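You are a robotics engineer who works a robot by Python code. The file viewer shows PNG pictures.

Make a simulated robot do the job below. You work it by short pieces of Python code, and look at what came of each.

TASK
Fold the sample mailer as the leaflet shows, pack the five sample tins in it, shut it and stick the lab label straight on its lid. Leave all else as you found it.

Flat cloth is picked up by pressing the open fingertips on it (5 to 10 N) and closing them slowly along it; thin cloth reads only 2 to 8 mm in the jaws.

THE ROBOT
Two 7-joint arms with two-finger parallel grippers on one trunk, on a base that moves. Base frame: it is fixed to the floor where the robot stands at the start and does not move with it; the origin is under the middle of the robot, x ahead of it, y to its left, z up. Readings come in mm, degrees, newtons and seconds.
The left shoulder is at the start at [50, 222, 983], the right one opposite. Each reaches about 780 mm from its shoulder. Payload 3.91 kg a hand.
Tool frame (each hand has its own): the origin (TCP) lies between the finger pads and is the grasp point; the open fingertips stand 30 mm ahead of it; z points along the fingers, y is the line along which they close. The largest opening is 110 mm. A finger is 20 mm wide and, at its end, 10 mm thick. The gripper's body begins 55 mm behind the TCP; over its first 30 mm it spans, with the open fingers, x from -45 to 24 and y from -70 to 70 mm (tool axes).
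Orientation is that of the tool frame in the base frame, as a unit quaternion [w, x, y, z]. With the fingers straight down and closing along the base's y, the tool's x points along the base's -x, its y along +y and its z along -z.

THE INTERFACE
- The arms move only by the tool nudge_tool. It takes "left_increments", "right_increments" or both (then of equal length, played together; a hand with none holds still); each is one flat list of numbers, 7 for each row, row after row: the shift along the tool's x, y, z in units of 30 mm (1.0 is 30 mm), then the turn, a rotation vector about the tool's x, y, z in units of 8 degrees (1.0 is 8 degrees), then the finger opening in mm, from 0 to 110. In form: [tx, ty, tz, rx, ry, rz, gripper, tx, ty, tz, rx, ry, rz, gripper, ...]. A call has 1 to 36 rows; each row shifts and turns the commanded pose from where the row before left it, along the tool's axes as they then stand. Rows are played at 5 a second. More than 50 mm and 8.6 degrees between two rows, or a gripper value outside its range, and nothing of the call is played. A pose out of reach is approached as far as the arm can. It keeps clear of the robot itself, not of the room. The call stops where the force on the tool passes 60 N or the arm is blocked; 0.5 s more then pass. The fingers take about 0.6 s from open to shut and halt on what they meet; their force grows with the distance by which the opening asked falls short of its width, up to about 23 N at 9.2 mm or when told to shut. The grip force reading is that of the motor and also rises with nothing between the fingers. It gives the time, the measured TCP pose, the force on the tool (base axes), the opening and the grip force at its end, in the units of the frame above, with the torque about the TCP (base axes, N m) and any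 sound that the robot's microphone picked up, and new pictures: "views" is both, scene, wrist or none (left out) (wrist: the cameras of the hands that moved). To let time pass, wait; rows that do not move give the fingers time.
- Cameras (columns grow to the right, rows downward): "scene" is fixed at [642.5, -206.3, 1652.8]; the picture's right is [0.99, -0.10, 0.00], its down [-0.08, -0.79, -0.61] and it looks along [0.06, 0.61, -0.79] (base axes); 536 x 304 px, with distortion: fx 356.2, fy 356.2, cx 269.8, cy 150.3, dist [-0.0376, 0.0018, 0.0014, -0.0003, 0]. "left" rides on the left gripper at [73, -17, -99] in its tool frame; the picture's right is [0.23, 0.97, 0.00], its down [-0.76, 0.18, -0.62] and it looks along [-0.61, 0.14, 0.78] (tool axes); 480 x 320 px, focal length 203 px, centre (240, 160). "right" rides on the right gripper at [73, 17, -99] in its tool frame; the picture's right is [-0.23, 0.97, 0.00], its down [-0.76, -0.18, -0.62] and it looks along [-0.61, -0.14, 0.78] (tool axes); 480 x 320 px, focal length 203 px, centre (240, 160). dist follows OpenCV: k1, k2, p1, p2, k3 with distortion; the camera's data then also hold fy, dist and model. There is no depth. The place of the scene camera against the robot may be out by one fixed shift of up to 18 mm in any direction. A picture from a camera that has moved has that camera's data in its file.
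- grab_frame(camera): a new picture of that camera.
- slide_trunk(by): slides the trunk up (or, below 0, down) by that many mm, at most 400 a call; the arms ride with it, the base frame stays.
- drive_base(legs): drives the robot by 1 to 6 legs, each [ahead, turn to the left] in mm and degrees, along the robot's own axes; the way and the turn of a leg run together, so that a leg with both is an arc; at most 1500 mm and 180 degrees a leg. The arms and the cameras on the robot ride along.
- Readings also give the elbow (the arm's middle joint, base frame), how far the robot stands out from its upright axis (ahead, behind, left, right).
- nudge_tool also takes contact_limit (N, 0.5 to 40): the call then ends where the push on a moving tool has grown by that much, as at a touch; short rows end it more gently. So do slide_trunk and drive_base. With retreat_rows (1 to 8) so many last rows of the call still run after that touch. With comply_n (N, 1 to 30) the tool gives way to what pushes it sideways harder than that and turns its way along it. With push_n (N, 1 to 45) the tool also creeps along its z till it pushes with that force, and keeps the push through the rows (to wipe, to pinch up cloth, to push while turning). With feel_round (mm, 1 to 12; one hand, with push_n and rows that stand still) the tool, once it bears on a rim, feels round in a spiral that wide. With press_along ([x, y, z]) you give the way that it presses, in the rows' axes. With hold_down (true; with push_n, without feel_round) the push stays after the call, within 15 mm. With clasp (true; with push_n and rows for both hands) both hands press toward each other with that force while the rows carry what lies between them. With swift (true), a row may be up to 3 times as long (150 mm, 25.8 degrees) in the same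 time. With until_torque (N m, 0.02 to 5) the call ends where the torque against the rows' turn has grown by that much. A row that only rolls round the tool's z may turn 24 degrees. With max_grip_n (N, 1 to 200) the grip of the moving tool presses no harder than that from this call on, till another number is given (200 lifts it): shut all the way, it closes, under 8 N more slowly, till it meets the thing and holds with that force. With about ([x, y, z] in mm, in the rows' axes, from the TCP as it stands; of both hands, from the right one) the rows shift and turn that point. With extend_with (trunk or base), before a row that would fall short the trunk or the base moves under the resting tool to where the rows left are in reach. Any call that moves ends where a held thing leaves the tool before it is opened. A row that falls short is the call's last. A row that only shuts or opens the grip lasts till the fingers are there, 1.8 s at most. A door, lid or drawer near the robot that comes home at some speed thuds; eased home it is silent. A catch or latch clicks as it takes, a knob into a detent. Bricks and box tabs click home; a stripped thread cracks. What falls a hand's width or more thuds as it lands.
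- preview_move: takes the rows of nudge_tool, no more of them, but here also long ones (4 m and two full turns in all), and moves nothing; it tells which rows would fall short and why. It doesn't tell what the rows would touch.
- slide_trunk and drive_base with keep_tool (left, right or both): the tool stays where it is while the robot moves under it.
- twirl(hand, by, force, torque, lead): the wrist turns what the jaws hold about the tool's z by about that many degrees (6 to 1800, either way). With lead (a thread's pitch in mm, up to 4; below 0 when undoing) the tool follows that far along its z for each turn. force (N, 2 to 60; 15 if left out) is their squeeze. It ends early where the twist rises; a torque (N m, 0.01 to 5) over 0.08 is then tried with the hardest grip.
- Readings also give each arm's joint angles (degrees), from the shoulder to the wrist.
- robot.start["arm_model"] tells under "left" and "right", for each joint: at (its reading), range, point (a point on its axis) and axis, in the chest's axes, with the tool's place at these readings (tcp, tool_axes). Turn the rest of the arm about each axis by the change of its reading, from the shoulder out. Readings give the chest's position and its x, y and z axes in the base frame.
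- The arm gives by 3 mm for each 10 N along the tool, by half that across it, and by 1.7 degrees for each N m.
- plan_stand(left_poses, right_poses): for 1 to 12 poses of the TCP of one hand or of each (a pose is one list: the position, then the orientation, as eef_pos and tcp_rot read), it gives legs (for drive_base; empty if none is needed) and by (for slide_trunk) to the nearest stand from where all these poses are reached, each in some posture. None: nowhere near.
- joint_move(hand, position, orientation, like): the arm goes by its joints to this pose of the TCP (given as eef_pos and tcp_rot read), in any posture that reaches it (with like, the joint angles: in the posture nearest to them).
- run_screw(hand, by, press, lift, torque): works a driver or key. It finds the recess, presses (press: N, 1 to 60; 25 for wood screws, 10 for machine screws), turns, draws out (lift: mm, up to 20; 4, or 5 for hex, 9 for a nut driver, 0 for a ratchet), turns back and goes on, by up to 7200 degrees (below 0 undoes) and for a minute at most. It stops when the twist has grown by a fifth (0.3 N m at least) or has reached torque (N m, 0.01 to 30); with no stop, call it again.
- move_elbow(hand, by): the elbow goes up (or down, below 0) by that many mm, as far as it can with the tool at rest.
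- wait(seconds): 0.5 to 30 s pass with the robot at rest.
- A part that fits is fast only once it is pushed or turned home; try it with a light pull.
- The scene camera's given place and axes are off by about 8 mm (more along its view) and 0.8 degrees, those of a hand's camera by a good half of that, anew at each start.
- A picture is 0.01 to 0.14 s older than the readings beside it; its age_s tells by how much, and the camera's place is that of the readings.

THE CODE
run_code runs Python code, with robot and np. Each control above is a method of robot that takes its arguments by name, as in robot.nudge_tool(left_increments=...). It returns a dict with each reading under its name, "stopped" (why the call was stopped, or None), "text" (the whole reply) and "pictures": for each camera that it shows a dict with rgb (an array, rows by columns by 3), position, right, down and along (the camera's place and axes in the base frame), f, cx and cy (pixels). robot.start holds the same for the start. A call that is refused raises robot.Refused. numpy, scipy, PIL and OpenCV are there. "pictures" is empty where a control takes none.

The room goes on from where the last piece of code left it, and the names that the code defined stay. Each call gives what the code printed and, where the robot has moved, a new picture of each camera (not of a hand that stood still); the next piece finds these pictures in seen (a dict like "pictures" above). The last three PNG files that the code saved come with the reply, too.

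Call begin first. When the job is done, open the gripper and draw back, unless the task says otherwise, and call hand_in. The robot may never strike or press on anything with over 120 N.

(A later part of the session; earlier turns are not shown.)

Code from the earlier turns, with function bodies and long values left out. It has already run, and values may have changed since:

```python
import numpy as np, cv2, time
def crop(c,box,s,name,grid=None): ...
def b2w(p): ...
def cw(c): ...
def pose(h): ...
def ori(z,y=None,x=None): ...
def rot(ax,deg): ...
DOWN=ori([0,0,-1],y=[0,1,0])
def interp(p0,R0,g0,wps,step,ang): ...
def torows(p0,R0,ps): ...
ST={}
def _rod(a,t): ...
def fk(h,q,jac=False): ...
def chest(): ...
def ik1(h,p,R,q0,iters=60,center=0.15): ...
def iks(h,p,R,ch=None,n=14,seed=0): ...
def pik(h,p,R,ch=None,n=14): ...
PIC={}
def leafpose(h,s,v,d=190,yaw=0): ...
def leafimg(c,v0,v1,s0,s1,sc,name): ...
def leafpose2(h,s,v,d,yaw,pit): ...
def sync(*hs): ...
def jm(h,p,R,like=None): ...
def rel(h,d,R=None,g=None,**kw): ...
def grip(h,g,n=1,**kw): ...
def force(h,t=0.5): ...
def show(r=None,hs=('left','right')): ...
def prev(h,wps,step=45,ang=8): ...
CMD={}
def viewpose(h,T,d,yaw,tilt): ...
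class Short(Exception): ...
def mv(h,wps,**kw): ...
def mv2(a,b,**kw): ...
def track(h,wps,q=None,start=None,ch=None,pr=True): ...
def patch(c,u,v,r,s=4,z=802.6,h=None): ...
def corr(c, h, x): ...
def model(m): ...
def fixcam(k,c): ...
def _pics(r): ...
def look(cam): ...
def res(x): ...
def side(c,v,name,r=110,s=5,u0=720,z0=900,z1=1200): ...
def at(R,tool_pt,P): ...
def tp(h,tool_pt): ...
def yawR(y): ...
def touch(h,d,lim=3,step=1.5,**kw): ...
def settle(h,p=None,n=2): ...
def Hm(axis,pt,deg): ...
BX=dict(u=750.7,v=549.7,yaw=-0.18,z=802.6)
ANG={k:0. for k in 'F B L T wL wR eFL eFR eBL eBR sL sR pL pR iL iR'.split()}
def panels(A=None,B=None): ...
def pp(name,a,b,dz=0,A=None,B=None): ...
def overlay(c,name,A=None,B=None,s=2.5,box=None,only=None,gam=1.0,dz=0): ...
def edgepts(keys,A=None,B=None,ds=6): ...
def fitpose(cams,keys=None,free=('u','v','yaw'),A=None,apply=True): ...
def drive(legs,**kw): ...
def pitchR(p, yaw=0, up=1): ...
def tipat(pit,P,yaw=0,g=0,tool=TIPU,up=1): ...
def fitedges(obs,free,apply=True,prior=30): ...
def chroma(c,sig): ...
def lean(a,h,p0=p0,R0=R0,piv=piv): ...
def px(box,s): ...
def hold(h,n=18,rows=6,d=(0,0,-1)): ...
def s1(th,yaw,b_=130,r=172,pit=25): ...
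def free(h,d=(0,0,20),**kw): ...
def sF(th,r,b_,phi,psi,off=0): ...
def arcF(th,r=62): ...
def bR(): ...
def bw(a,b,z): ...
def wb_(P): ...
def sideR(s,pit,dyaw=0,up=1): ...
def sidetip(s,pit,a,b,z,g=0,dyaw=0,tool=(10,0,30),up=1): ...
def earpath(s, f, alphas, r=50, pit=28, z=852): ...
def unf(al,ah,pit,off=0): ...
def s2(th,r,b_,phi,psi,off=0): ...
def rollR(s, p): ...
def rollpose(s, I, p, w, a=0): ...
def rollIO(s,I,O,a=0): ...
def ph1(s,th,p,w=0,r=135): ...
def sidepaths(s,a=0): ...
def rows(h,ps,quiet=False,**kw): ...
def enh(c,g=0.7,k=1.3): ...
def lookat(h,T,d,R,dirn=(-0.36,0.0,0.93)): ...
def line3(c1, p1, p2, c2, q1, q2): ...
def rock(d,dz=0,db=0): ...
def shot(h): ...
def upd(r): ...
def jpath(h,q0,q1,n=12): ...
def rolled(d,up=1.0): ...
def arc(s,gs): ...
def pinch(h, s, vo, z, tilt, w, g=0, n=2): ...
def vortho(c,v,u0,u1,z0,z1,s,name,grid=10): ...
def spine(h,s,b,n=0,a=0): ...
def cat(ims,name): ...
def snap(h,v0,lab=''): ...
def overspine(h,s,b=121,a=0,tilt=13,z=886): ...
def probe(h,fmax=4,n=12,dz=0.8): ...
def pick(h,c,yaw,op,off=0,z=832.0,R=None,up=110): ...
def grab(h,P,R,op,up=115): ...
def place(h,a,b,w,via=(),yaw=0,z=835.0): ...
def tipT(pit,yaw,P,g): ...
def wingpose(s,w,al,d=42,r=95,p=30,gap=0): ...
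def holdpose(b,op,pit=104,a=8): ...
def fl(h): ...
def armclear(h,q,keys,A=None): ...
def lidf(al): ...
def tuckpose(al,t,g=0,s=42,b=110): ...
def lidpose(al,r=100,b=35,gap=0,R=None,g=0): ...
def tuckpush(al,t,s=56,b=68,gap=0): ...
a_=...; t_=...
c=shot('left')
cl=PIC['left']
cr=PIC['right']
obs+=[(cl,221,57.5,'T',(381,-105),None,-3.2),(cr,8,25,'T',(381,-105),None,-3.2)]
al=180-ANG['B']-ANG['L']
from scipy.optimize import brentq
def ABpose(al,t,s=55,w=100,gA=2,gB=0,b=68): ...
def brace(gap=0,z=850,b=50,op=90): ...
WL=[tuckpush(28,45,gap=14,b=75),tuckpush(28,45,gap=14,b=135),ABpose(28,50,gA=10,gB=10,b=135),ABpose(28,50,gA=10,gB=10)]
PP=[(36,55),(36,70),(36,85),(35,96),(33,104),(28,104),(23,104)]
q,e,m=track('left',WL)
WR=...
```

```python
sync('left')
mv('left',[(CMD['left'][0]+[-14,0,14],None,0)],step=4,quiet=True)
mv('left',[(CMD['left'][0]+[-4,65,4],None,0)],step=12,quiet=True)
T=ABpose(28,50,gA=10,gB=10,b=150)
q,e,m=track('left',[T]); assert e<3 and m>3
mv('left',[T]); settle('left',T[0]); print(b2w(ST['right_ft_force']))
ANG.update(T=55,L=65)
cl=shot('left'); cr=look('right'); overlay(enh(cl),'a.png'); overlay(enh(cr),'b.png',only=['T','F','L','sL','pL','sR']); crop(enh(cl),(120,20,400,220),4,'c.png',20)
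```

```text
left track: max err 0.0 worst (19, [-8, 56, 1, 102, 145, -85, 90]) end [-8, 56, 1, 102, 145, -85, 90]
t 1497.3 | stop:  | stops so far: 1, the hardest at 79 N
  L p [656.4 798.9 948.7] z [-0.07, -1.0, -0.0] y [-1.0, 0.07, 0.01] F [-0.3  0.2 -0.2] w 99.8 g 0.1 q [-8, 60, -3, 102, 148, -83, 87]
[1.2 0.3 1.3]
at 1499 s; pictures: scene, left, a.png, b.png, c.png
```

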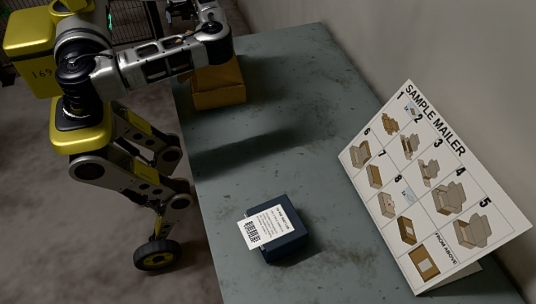

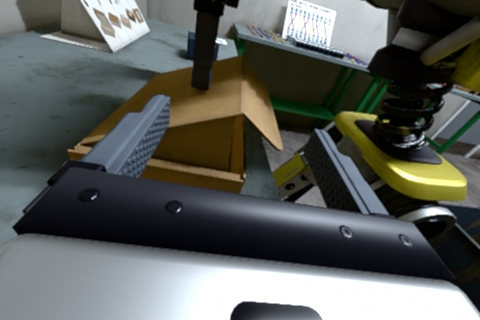

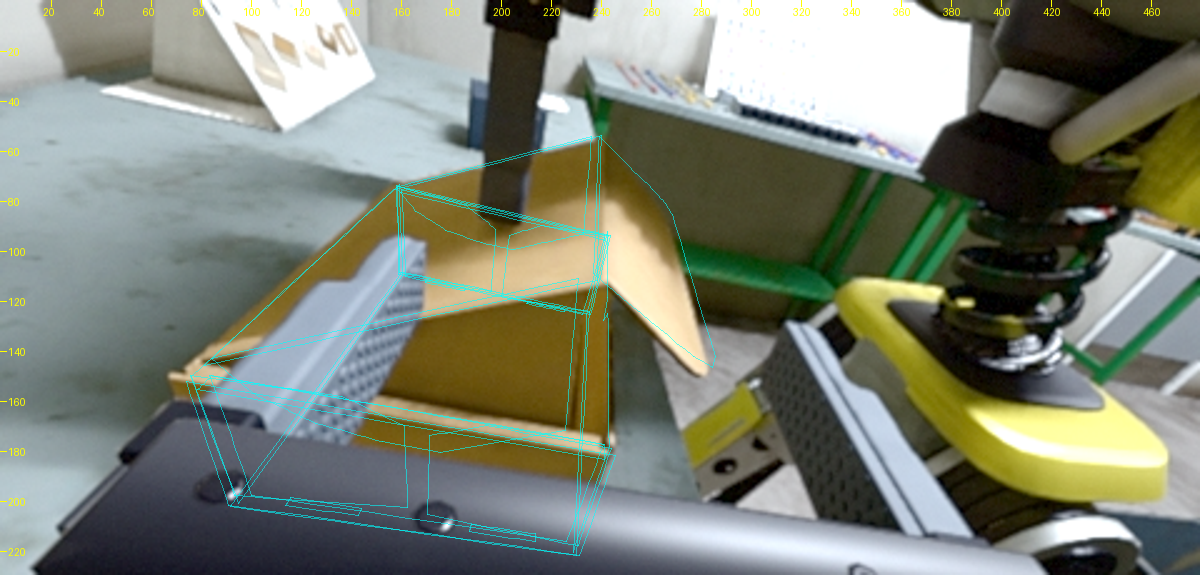

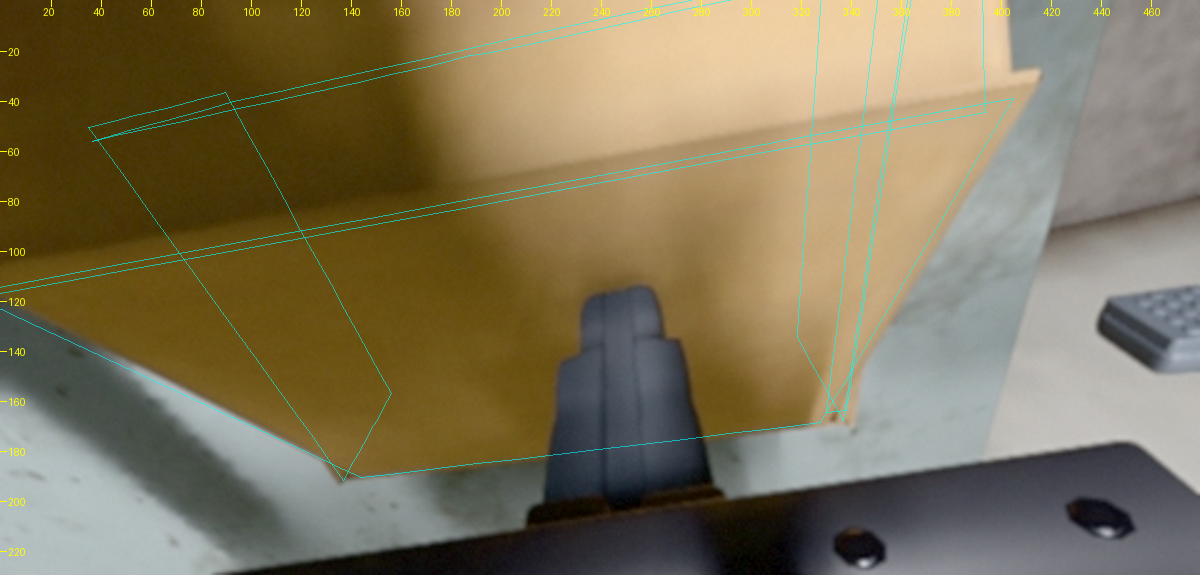

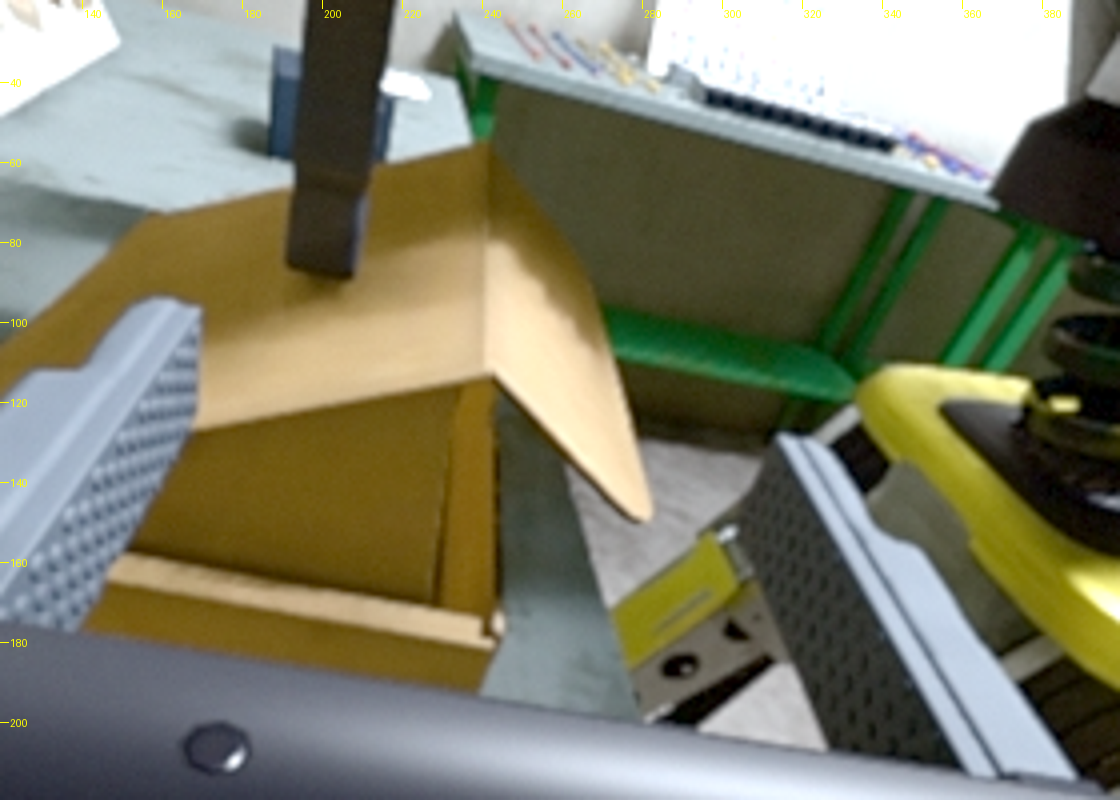

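```python
obs=[(cl,243.5,175,'F',(-158.5,123.5),None),(cl,68,150.5,'sL',(83.5,200),None,-3.2),(cl,242,112.5,'L',(315.5,114.5),None,-3.2),(cl,241,55.5,'L',(315.5,-114.5),None,-3.2),(cl,281,149,'T',(381,105),None),(cl,157,72.5,'sR',(83.5,-200),None,-3.2),
(cr,137,191,'sR',(83.5,-200),None,-3.2),(cr,339,169,'sL',(83.5,200),None,-3.2),(cr,415,28,'L',(315.5,114.5),None,-3.2),(cr,10,101,'L',(315.5,-114.5),(315.5,114.5),-3.2)]
fitedges(obs,('u','v','yaw','L','T'),prior=100); al=180-ANG['B']-ANG['L']; print(al)
mv('left',[ABpose(al,58,gA=6,gB=7,b=135),ABpose(al,58,gA=6,gB=7)],step=8,contact_limit=4)
mv('left',[ABpose(al,60,gA=1,gB=3)],step=3,quiet=True)
sync('right'); rel('right',[0,0,16],step=4,quiet=True)
WR=[(np.array([715,630,1020.]),DOWN,0),(np.array([775,620,1010.]),yawR(90),0),(brace(12)[0]+[0,0,110],brace()[1],90),brace(12)]
q,e,m=track('right',WR+[brace()]); assert e<3 and m>3
mv('right',WR[:3],quiet=True); settle('right',WR[2][0]); mv('right',WR[3:],step=10,contact_limit=4); settle('right',WR[3][0])
cl=shot('left'); cr=look('right'); overlay(enh(cl),'a.png'); overlay(enh(cr),'b.png')
```

```text
fit {'u': 706.3, 'v': 615.1, 'yaw': -4.0, 'L': 67.0, 'T': 56.1} res [-1.2  2.4 -2.2 -2.4  0.9 -3.1  2.7  0.4 -1.8  1.4 -0.2 -0.  -2.5  2.3 -1.6 -3.5 -0.5 -1.1 -0.6 -2.2  1.7 -1.2  0.8 -0.9  2.7 -3.5 -1.6 -4.6]
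24.5
t 1502.9 | stop:  | stops so far: 1, the hardest at 79 N
  L p [648.4 720.5 934.8] z [-0.07, -1.0, 0.0] y [-0.99, 0.07, -0.09] F [-0.7  0.5 -0.3] w 99.8 g 0.0 q [-5, 52, -10, 111, 139, -72, 85]
right track: max err 0.0 worst (11, [88, -12, -101, 52, 95, -80, -112]) end [88, -11, -100, 56, 94, -80, -109]
t 1516.9 | stop:  | stops so far: 1, the hardest at 79 N
  R p [815.5 657.9 882.3] z [-0.0, -0.0, -1.0] y [-0.07, -1.0, 0.0] F [0.4 0.5 0.1] w 90.1 g 0.1 q [83, -12, -91, 52, 85, -86, -112]
at 1518 s; pictures: scene, right, left, a.png, b.png
```

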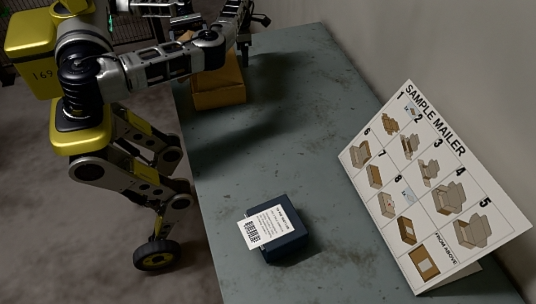

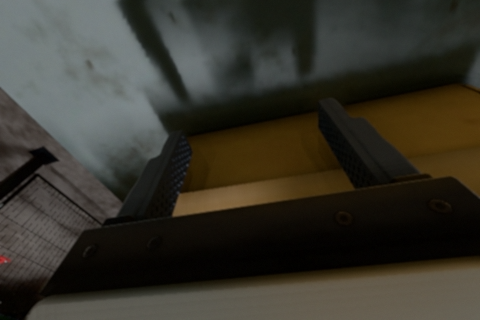

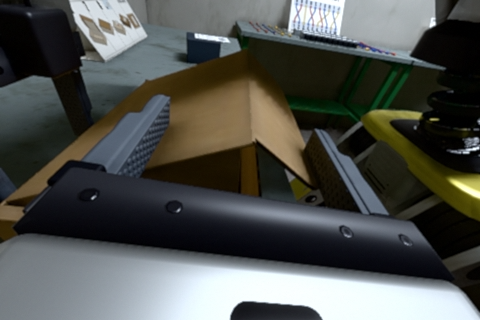

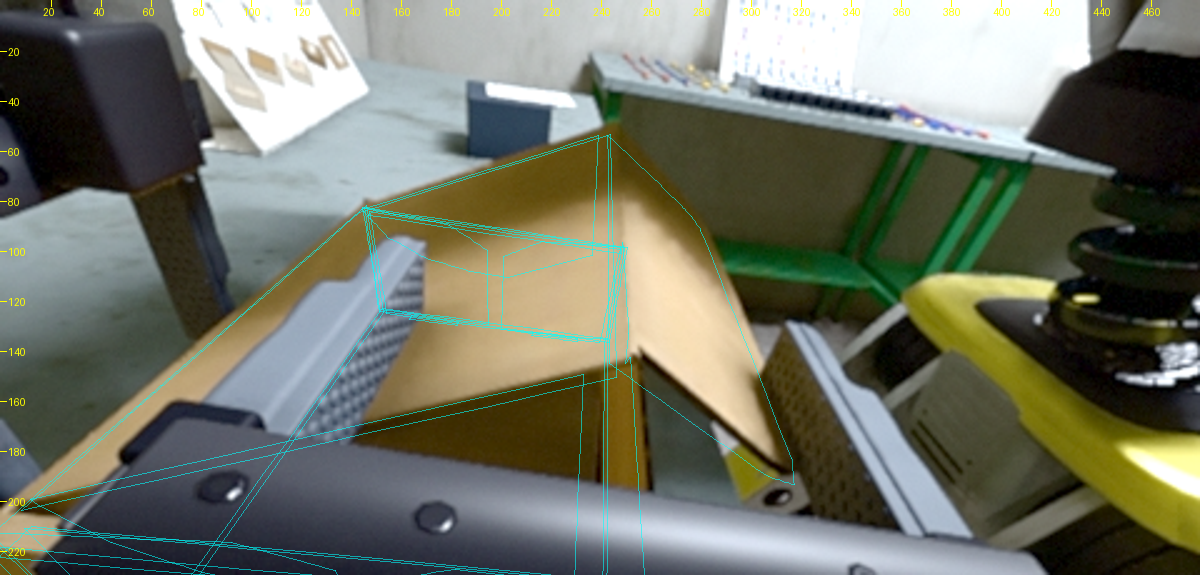

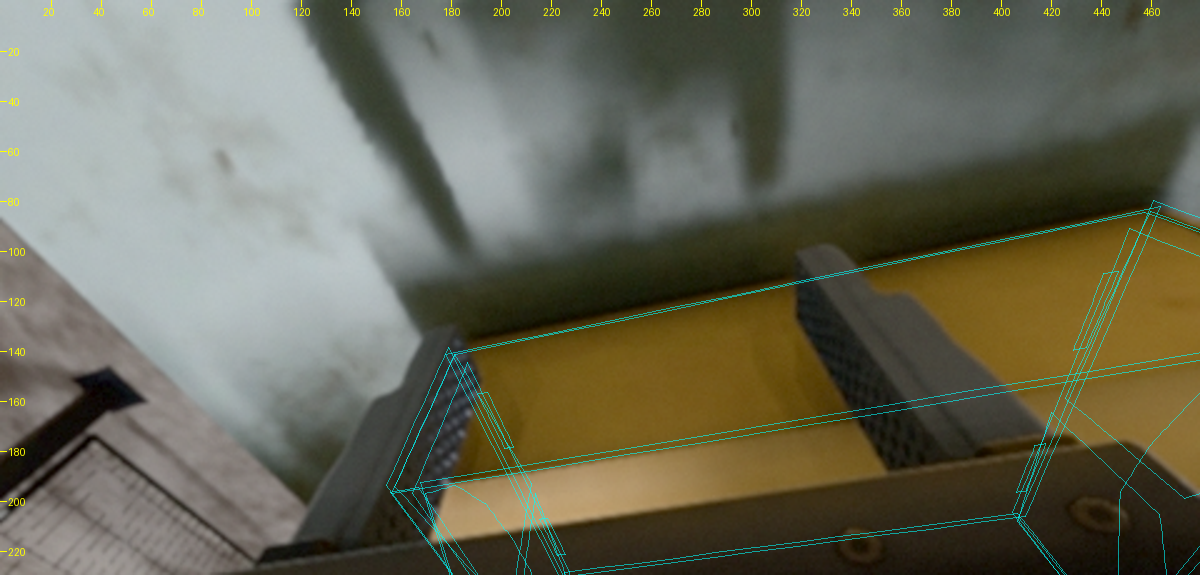

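```python
HA=80.7; ANG.update(B=90.5,L=180-26-90.5)
mv('right',[brace(-1.5)],step=2,contact_limit=3)
PP=[(30,58,1),(36,58,0),(36,72,0),(36,85,0),(35,96,0),(33,106,0)]
for a_,t_,gB in PP:
    r=mv('left',[ABpose(a_,t_,gB=gB,gA=1.5)],step=4,ang=3,quiet=True,tail=1)
    print(a_,t_,pose('left')[0]-CMD['left'][0],b2w(ST['left_ft_force']),'R',b2w(ST['right_ft_force']))
    if r['stopped'] or np.linalg.norm(ST['left_ft_force'])>12: break
ANG.update(L=180-a_-90.5,T=t_)
cl=shot('left'); overlay(enh(cl),'a.png',only=['T','F','L','wL','pL']); crop(enh(cl),(140,20,400,220),4.5,'b.png',20); overlay(enh(look('right')),'c.png',only=['B','L'])
```

```text
t 1520.1 | stop:  | stops so far: 1, the hardest at 79 N
  R p [802.6 658.7 880.7] z [-0.0, -0.0, -1.0] y [-0.07, -1.0, 0.0] F [ 0.8 -0.1  0.2] w 90.1 g 0.1 q [83, -10, -91, 57, 84, -87, -109]
30 58 [0.3 1.  0.1] [-0.3 -0.3  2.5] R [ 0.4 -0.5 -0.1]
36 58 [-1.3  4.5 -0.3] [ 0.9  0.4 -0.6] R [ 0.  -0.3 -0.1]
36 72 [-0.5  1.9  0.8] [-1.5 -0.2  1.2] R [1.  0.2 0.2]
36 85 [ 0.3  3.6 -1.5] [-2.5 -0.4  1.6] R [ 1.1 -0.2 -0.5]
35 96 [-0.7  2.9 -1.2] [-2.9 -0.4  2.1] R [ 1.7 -1.   0.6]
33 106 [ 0.   3.1 -0.1] [-3.5 -0.8  1.4] R [ 3.7 -0.7 -0.2]
at 1527 s; pictures: scene, right, left, a.png, b.png, c.png
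```

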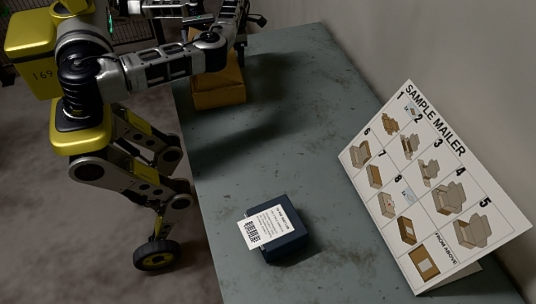

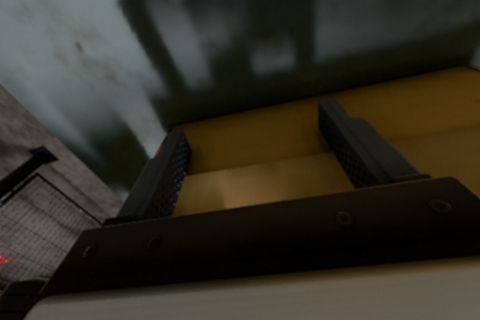

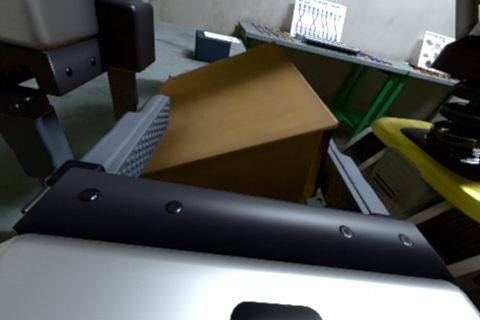

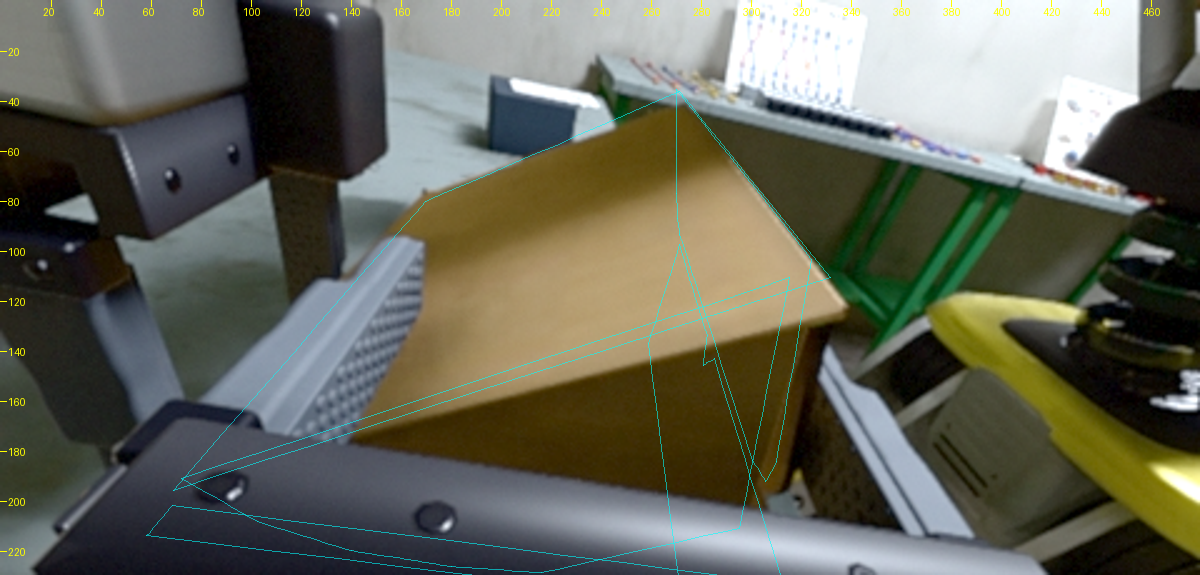

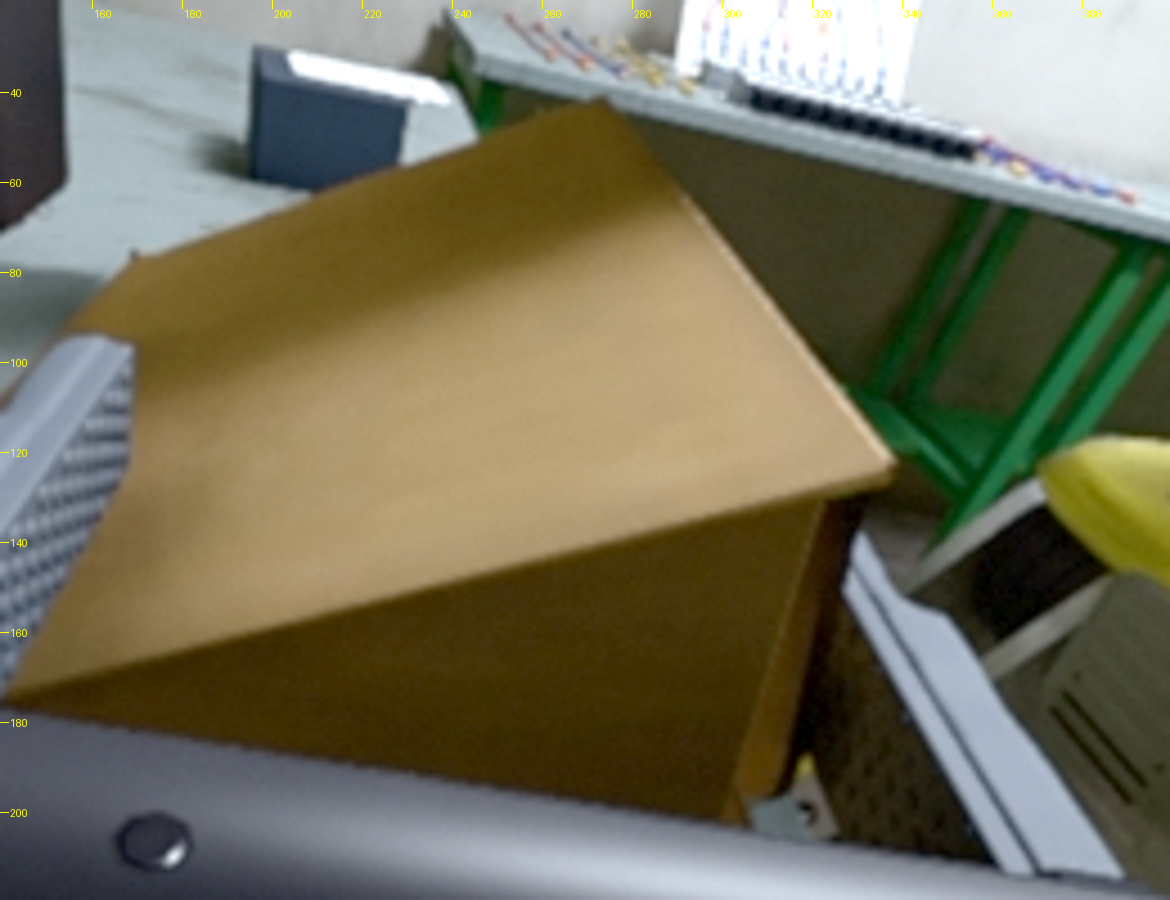

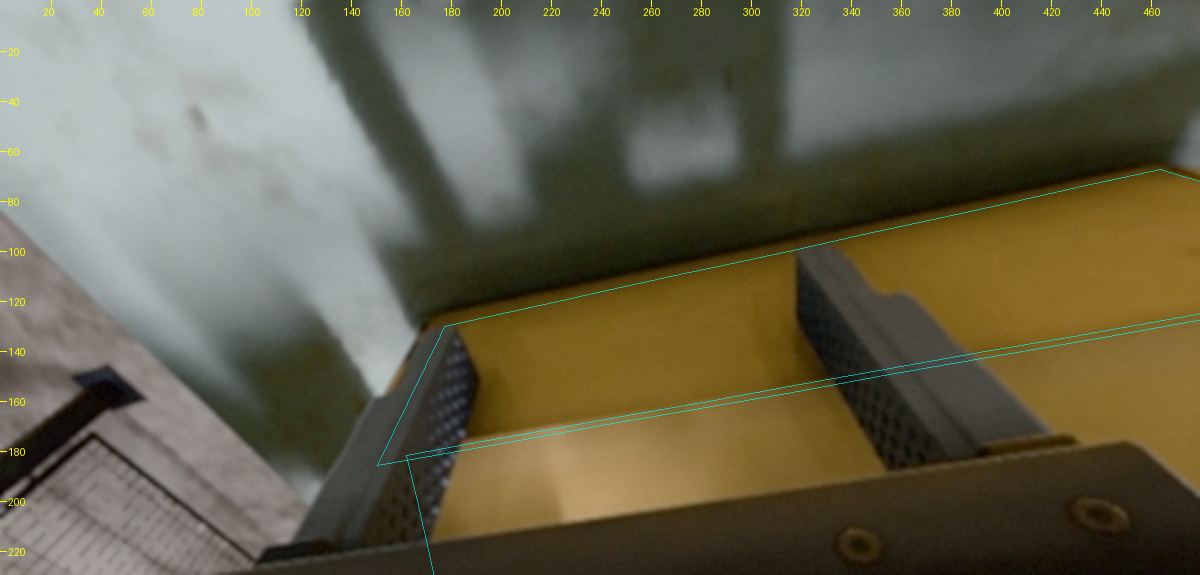

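```python
crop(enh(cl,0.6,1.6),(280,110,360,215),10,'b.png',10)
obs=[(cl,338,123,'L',(315.5,114.5),None,-3.2),(cl,274,41.5,'L',(315.5,-114.5),None,-3.2),(cl,141,173,'L',(157,114.5),(315.5,114.5),-3.2),(cl,323,160,'T',(315.5,110),(368,110),-1.6),(cl,316,185,'T',(315.5,110),(368,110),-1.6),(cl,331,131,'T',(315.5,110),(368,110),-1.6)]
fitedges(obs,('L','T','B'),prior=100); al=180-ANG['B']-ANG['L']; print(al, wb_(pp('T',386,90,-3.2)), wb_(pp('F',-158.5,50,0)))
overlay(enh(cl,0.6,1.6),'a.png',box=(280,110,360,215),s=10,only=['T','F','L','wL','pL'],dz=-1.6)
print('B pad edge',wb_(tp('left',[-10,50,30])),wb_(tp('left',[-10,-50,30])))
```

```text
fit {'L': 58.0, 'T': 105.6, 'B': 92.3} res [ 0.4 -0.2 -0.1 -0.2  0.   0.1 -0.5 -0.   0.  -0. ]
29.700000000000003 [-77.9  90.  887. ] [-79.9  50.  878. ]
B pad edge [-70.2  71.4 910.8] [ 29.8  71.  912.8]
at 1527 s; pictures: b.png, a.png
```

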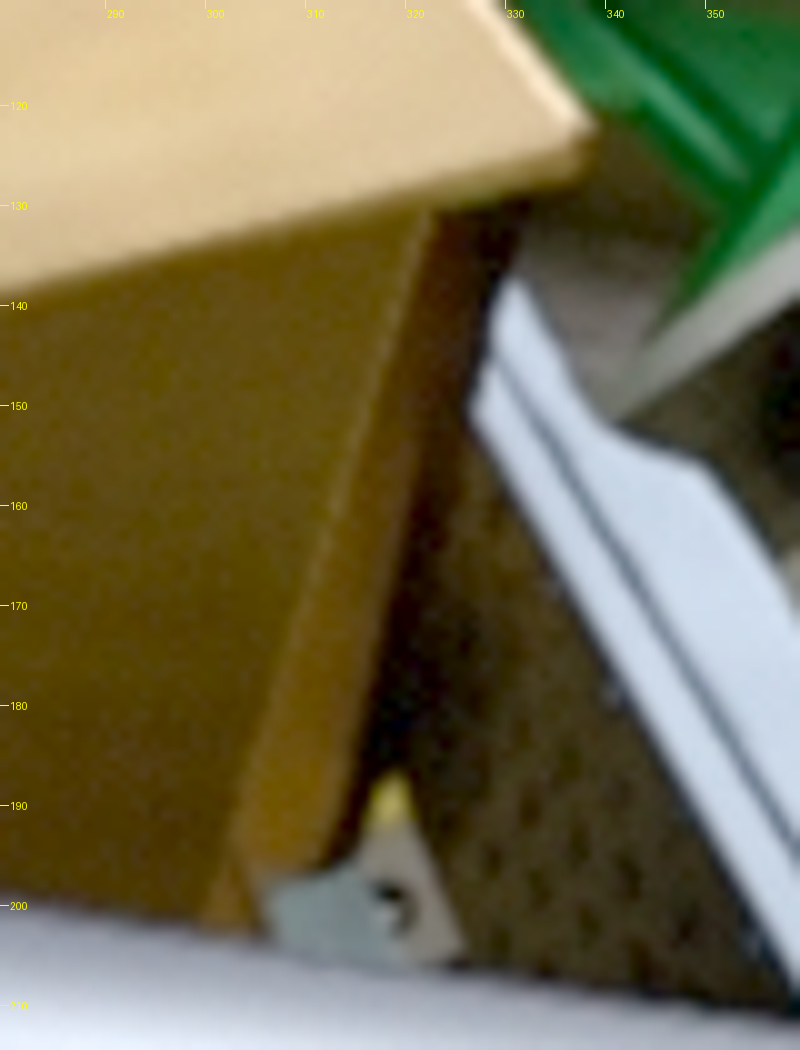

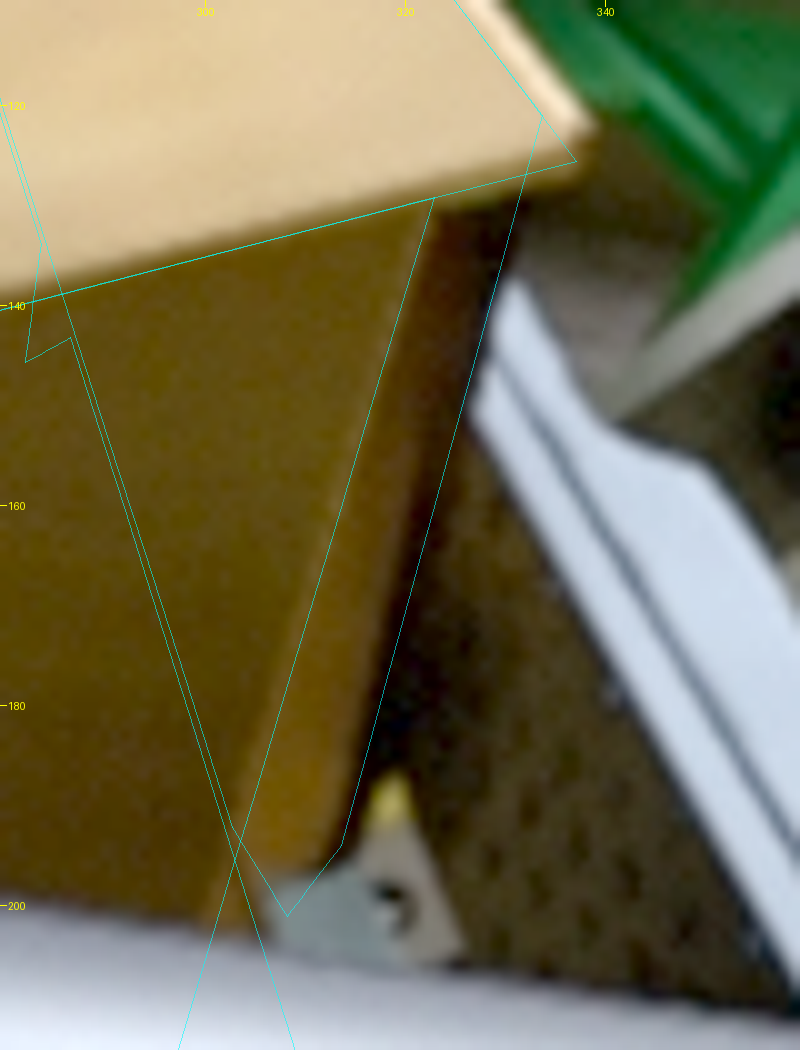

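```python
for a_,t_ in((32,108),(30,108),(28,108),(26,108),(24,107)):
    r=mv('left',[ABpose(a_,t_,gA=1.0)],step=3,ang=3,quiet=True,tail=1)
    print(a_,t_,pose('left')[0]-CMD['left'][0],b2w(ST['left_ft_force']),'R',b2w(ST['right_ft_force']),'B',wb_(tp('left',[-10,50,30])))
    if r['stopped'] or b2w(ST['left_ft_force'])[2]>6: break
ANG.update(B=91.5,L=180-(a_-2)-91.5,T=t_-1)
cl=shot('left'); overlay(enh(cl),'a.png',only=['T','F','L','wL','pL']); crop(enh(cl,0.6,1.6),(260,90,380,215),8,'b.png',10); crop(look('scene'),(160,20,280,130),8,'c.png',20)
```

```text
32 108 [ 0.4  3.8 -0.5] [-3.4  1.4  1.7] R [ 3.2 -0.8  0.6] B [-68.5  71.9 907. ]
30 108 [0.2 3.2 1.3] [-2.8  0.6  1.5] R [ 2.3  0.4 -0.3] B [-69.6  71.3 903.5]
28 108 [0.9 3.1 1.4] [-3.1  1.6  1.8] R [ 1.9 -0.2  0.4] B [-69.7  71.1 898.7]
26 108 [-1.6  2.6  0.5] [-2.3 -0.   0.9] R [ 2.8 -0.2 -0.4] B [-72.8  70.6 892.2]
24 107 [-1.6  2.7  0.2] [-2.4  0.   1.4] R [ 2.9 -0.2  0.8] B [-74.2  70.5 886.9]
at 1532 s; pictures: scene, left, a.png, b.png, c.png
```

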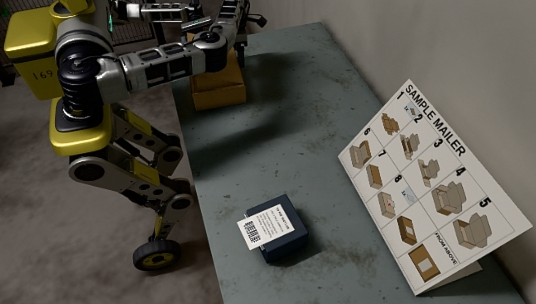

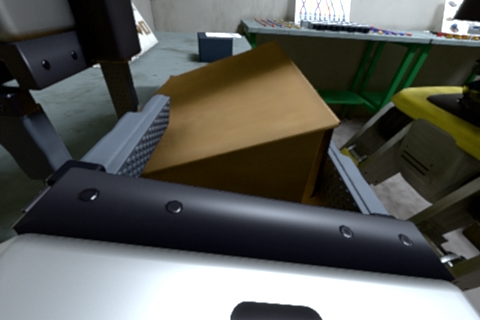

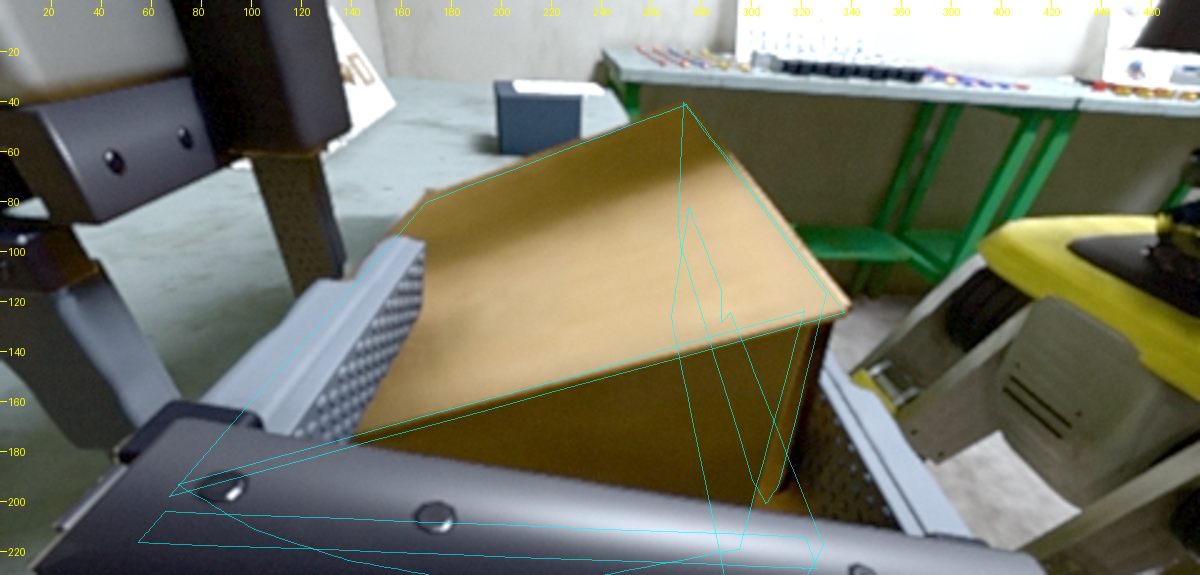

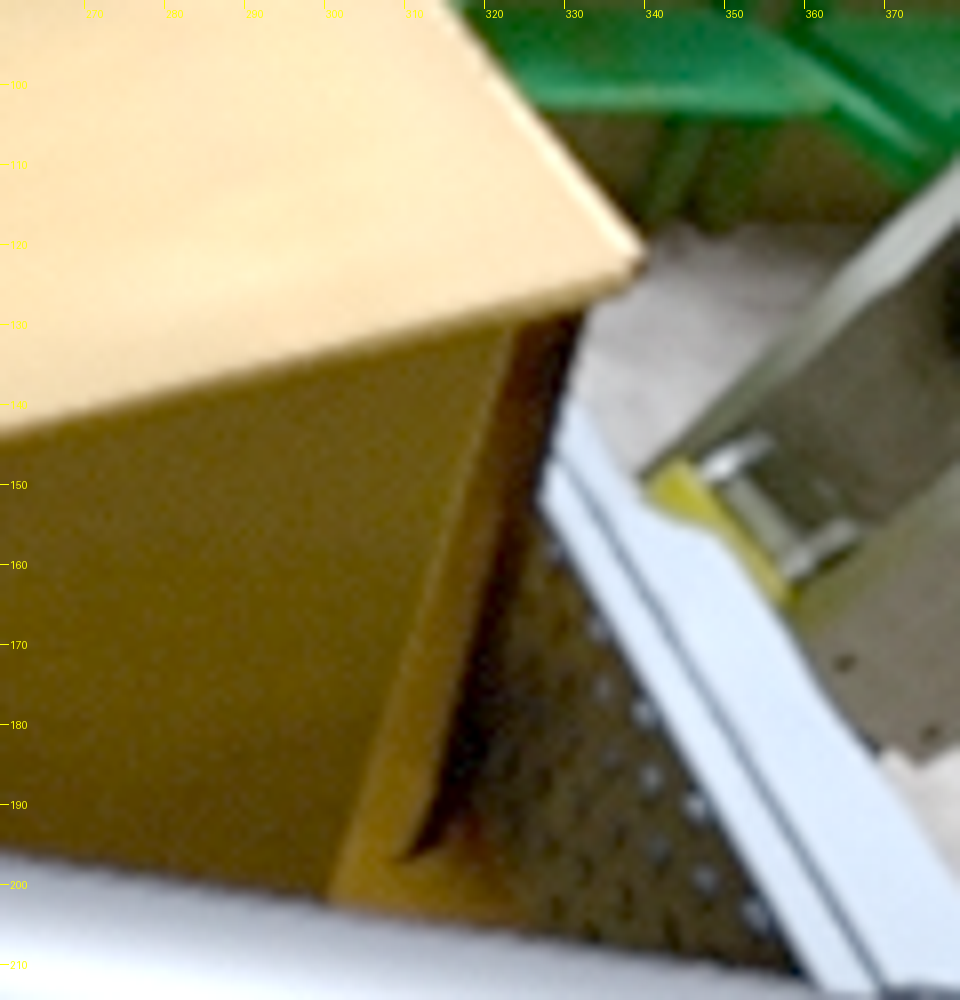

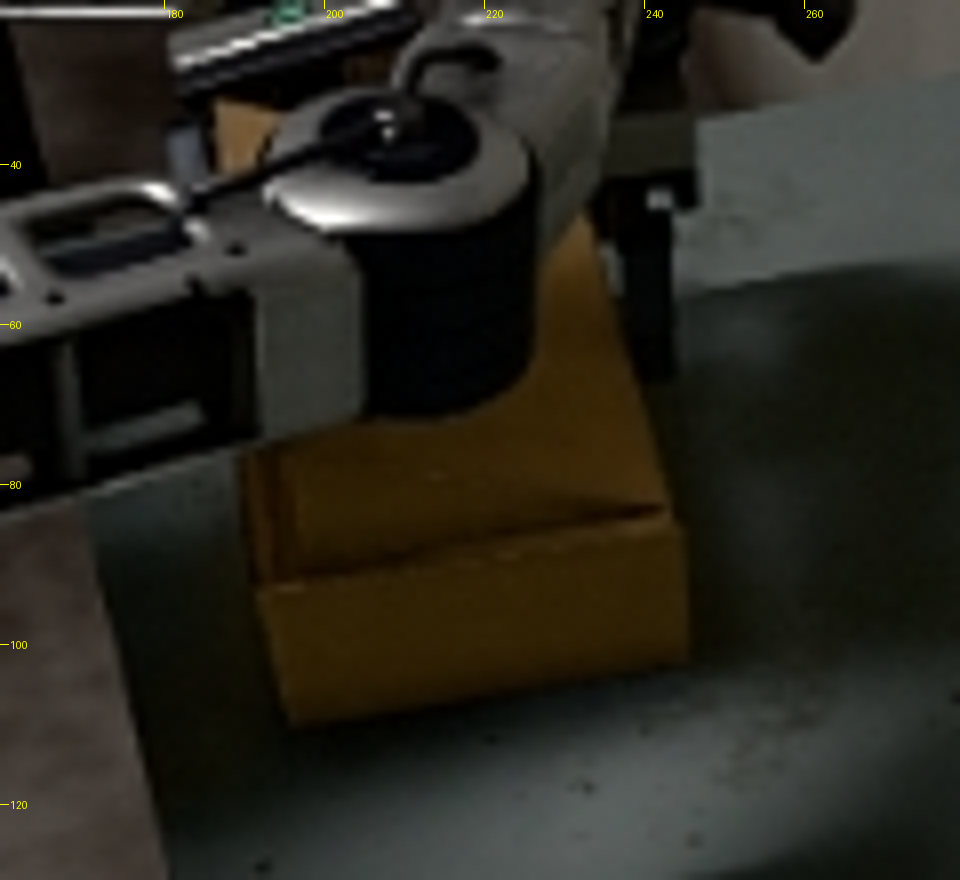

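```python
def AB2(Bp,Ah,w=100):
    # lower pad edges: B at (a,z); A at height Ah
    Cb=bw(Bp[0],0,Bp[1]); dz=Ah-Bp[1]; Ca=bw(Bp[0]+np.sqrt(w*w-dz*dz),0,Ah); eb=bR()@[0,1,0]; y=(Cb-Ca)/w
    x=np.cross(y,eb); x*=np.sign(x[2]); R=ori(-eb,x=x); return ((Ca+Cb)/2+10*x+68*eb-R@[0,0,30],R,w)
print(wb_(tp('left',[-10,-50,30])))
for Bp,Ah in(((-78,888),900),((-85,889),899),((-88,889),894),((-88,889),889.5)):
    r=mv('left',[AB2(Bp,Ah)],step=2,ang=1.5,quiet=True,tail=1)
    print(Bp,Ah,b2w(ST['left_ft_force']),'R',b2w(ST['right_ft_force']),'A',wb_(tp('left',[-10,-50,30])))
    if r['stopped'] or b2w(ST['left_ft_force'])[2]>16: break
cl=shot('left'); overlay(enh(cl),'a.png',A=dict(L=88.5-10,T=97),only=['T','F','L','wL','pL'])
```

```text
[ 24.2  70.5 903.9]
(-78, 888) 900 [-1.  -1.4  4.8] R [ 0.8  0.8 -0.5] A [ 21.7  69.8 901.7]
(-85, 889) 899 [1.4 0.2 1.6] R [ 0.4 -0.6  0. ] A [ 14.8  70.7 899.9]
(-88, 889) 894 [ 0.1 -0.   3.5] R [-0.8 -0.8  0.5] A [ 11.5  71.4 896.5]
(-88, 889) 889.5 [-2.   1.6  5.2] R [ 0.2  0.2 -0.3] A [  9.8  72.2 890.9]
at 1536 s; pictures: scene, left, a.png
```

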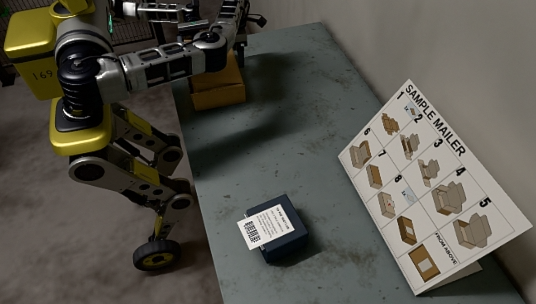

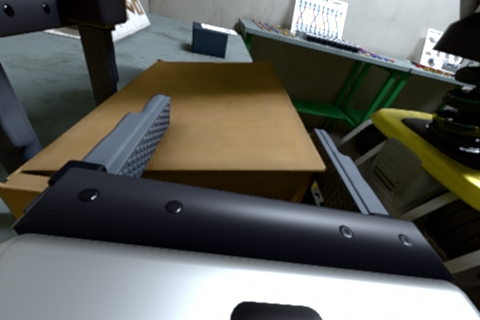

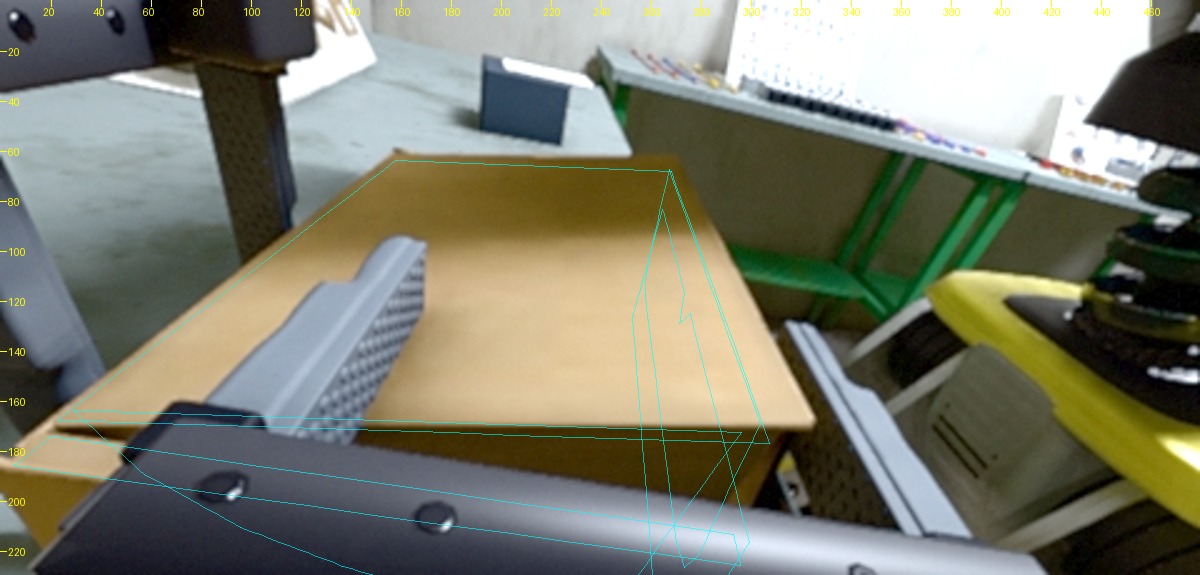

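```python
sync('right'); rel('right',[10,0,0],step=5,quiet=True); rel('right',[0,0,110],step=25,quiet=True)
Rp=yawR(BX['yaw'])
W=[(np.array([770,600,1000.]),yawR(90),40),(bw(-45,-15,985),Rp,0),(bw(-45,-15,945),Rp,0)]
q,e,m=track('right',W+[(bw(-45,-15,905),Rp,0)]); assert e<3 and m>3
mv('right',W,quiet=True); settle('right',W[-1][0])
mv('right',[(bw(-47,-15,926),Rp,0)],step=3,contact_limit=8)
sync('left'); rel('left',[0,0,8],step=4,quiet=True); rel('left',[5,75,10],step=15,quiet=True)
z=[]
for k in range(16):
    r=rel('right',[-0.1,0,-2],quiet=True,tail=2); f=b2w(ST['right_mean force']); z.append((round(float(pose('right')[0][2]-30),1),round(float(f[2]),1)))
    if f[2]>9 or pose('right')[0][2]-30<874: break
print(z)
cl=shot('left'); crop(enh(cl),(0,0,480,230),2.5,'a.png',20)
```

```text
right track: max err 0.0 worst (14, [95, -9, -86, 57, 92, -96, -98]) end [104, 3, -109, 105, 100, -70, 102]
t 1547.4 | stop:  | stops so far: 1, the hardest at 79 N
  R p [658.1 603.7 926.8] z [0.0, -0.0, -1.0] y [0.07, 1.0, -0.0] F [-1.6 -0.8  1.4] w 0.0 g 17.7 q [84, 6, -88, 105, 85, -93, 103]
[(896.5, 1.3), (892.2, 1.5), (891.0, 1.6), (889.6, 1.6), (886.5, 1.7), (884.2, 1.1), (882.4, 1.0), (881.8, 1.4), (878.0, 1.4), (876.1, 1.7), (873.5, 1.9)]
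at 1558 s; pictures: scene, right, left, a.png
```

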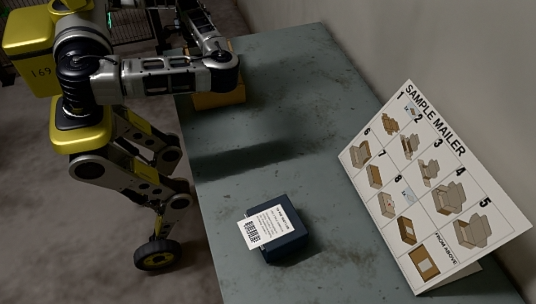

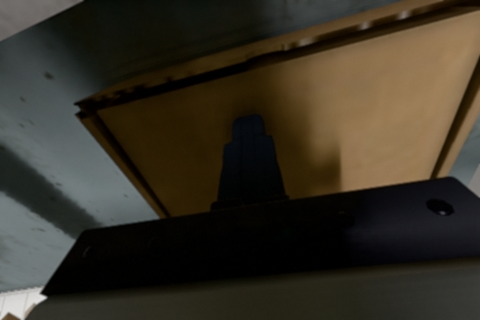

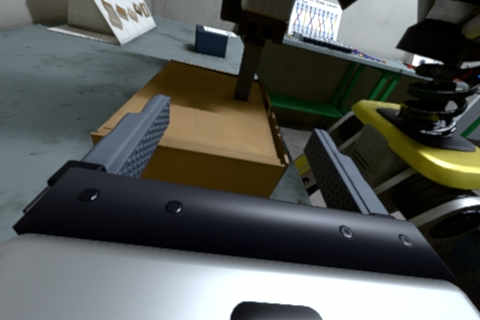

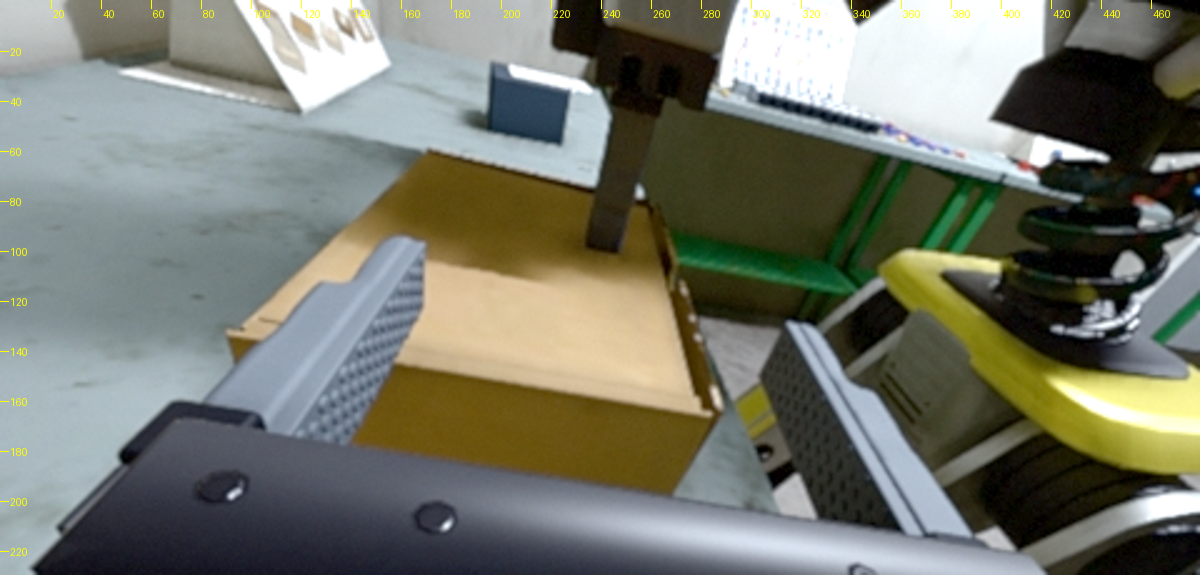

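```python
z=[]
for k in range(6):
    r=rel('right',[0,0,-1],quiet=True,tail=2); f=b2w(ST['right_mean force']); z.append((round(float(pose('right')[0][2]-30),1),round(float(f[2]),1)))
    if f[2]>4 or pose('right')[0][2]-30<871: break
print(z)
for k in range(3): upd(robot.wait(seconds=30)); print(pose('right')[0],b2w(ST['right_mean force']))
z=[]
for k in range(9):
    r=rel('right',[0,0,1.5],quiet=True,tail=2); f=b2w(ST['right_mean force']); z.append((round(float(pose('right')[0][2]-30),1),round(float(f[2]),1)))
print(z)
rel('right',[0,0,40],quiet=True)
c1=shot('left'); upd(robot.wait(seconds=20)); c2=shot('left')
cat([crop(enh(c1),(80,40,310,190),5,'a.png',20)],'a.png'); crop(enh(c2),(80,40,310,190),5,'b.png',20)
```

```text
[(873.4, 5.5)]
[658.7 604.2 903.4] [-0.  -0.4  4.9]
[658.7 604.2 903.4] [-0.1 -0.3  4.8]
[658.6 604.3 903.4] [ 0.  -0.3  4.9]
[(873.5, 2.9), (875.3, -0.5), (876.7, 0.3), (879.5, -0.1), (880.0, 0.2), (881.6, -0.1), (883.2, 0.3), (884.4, -0.6), (885.1, 0.2)]
at 1677 s; pictures: scene, right, a.png, b.png
```

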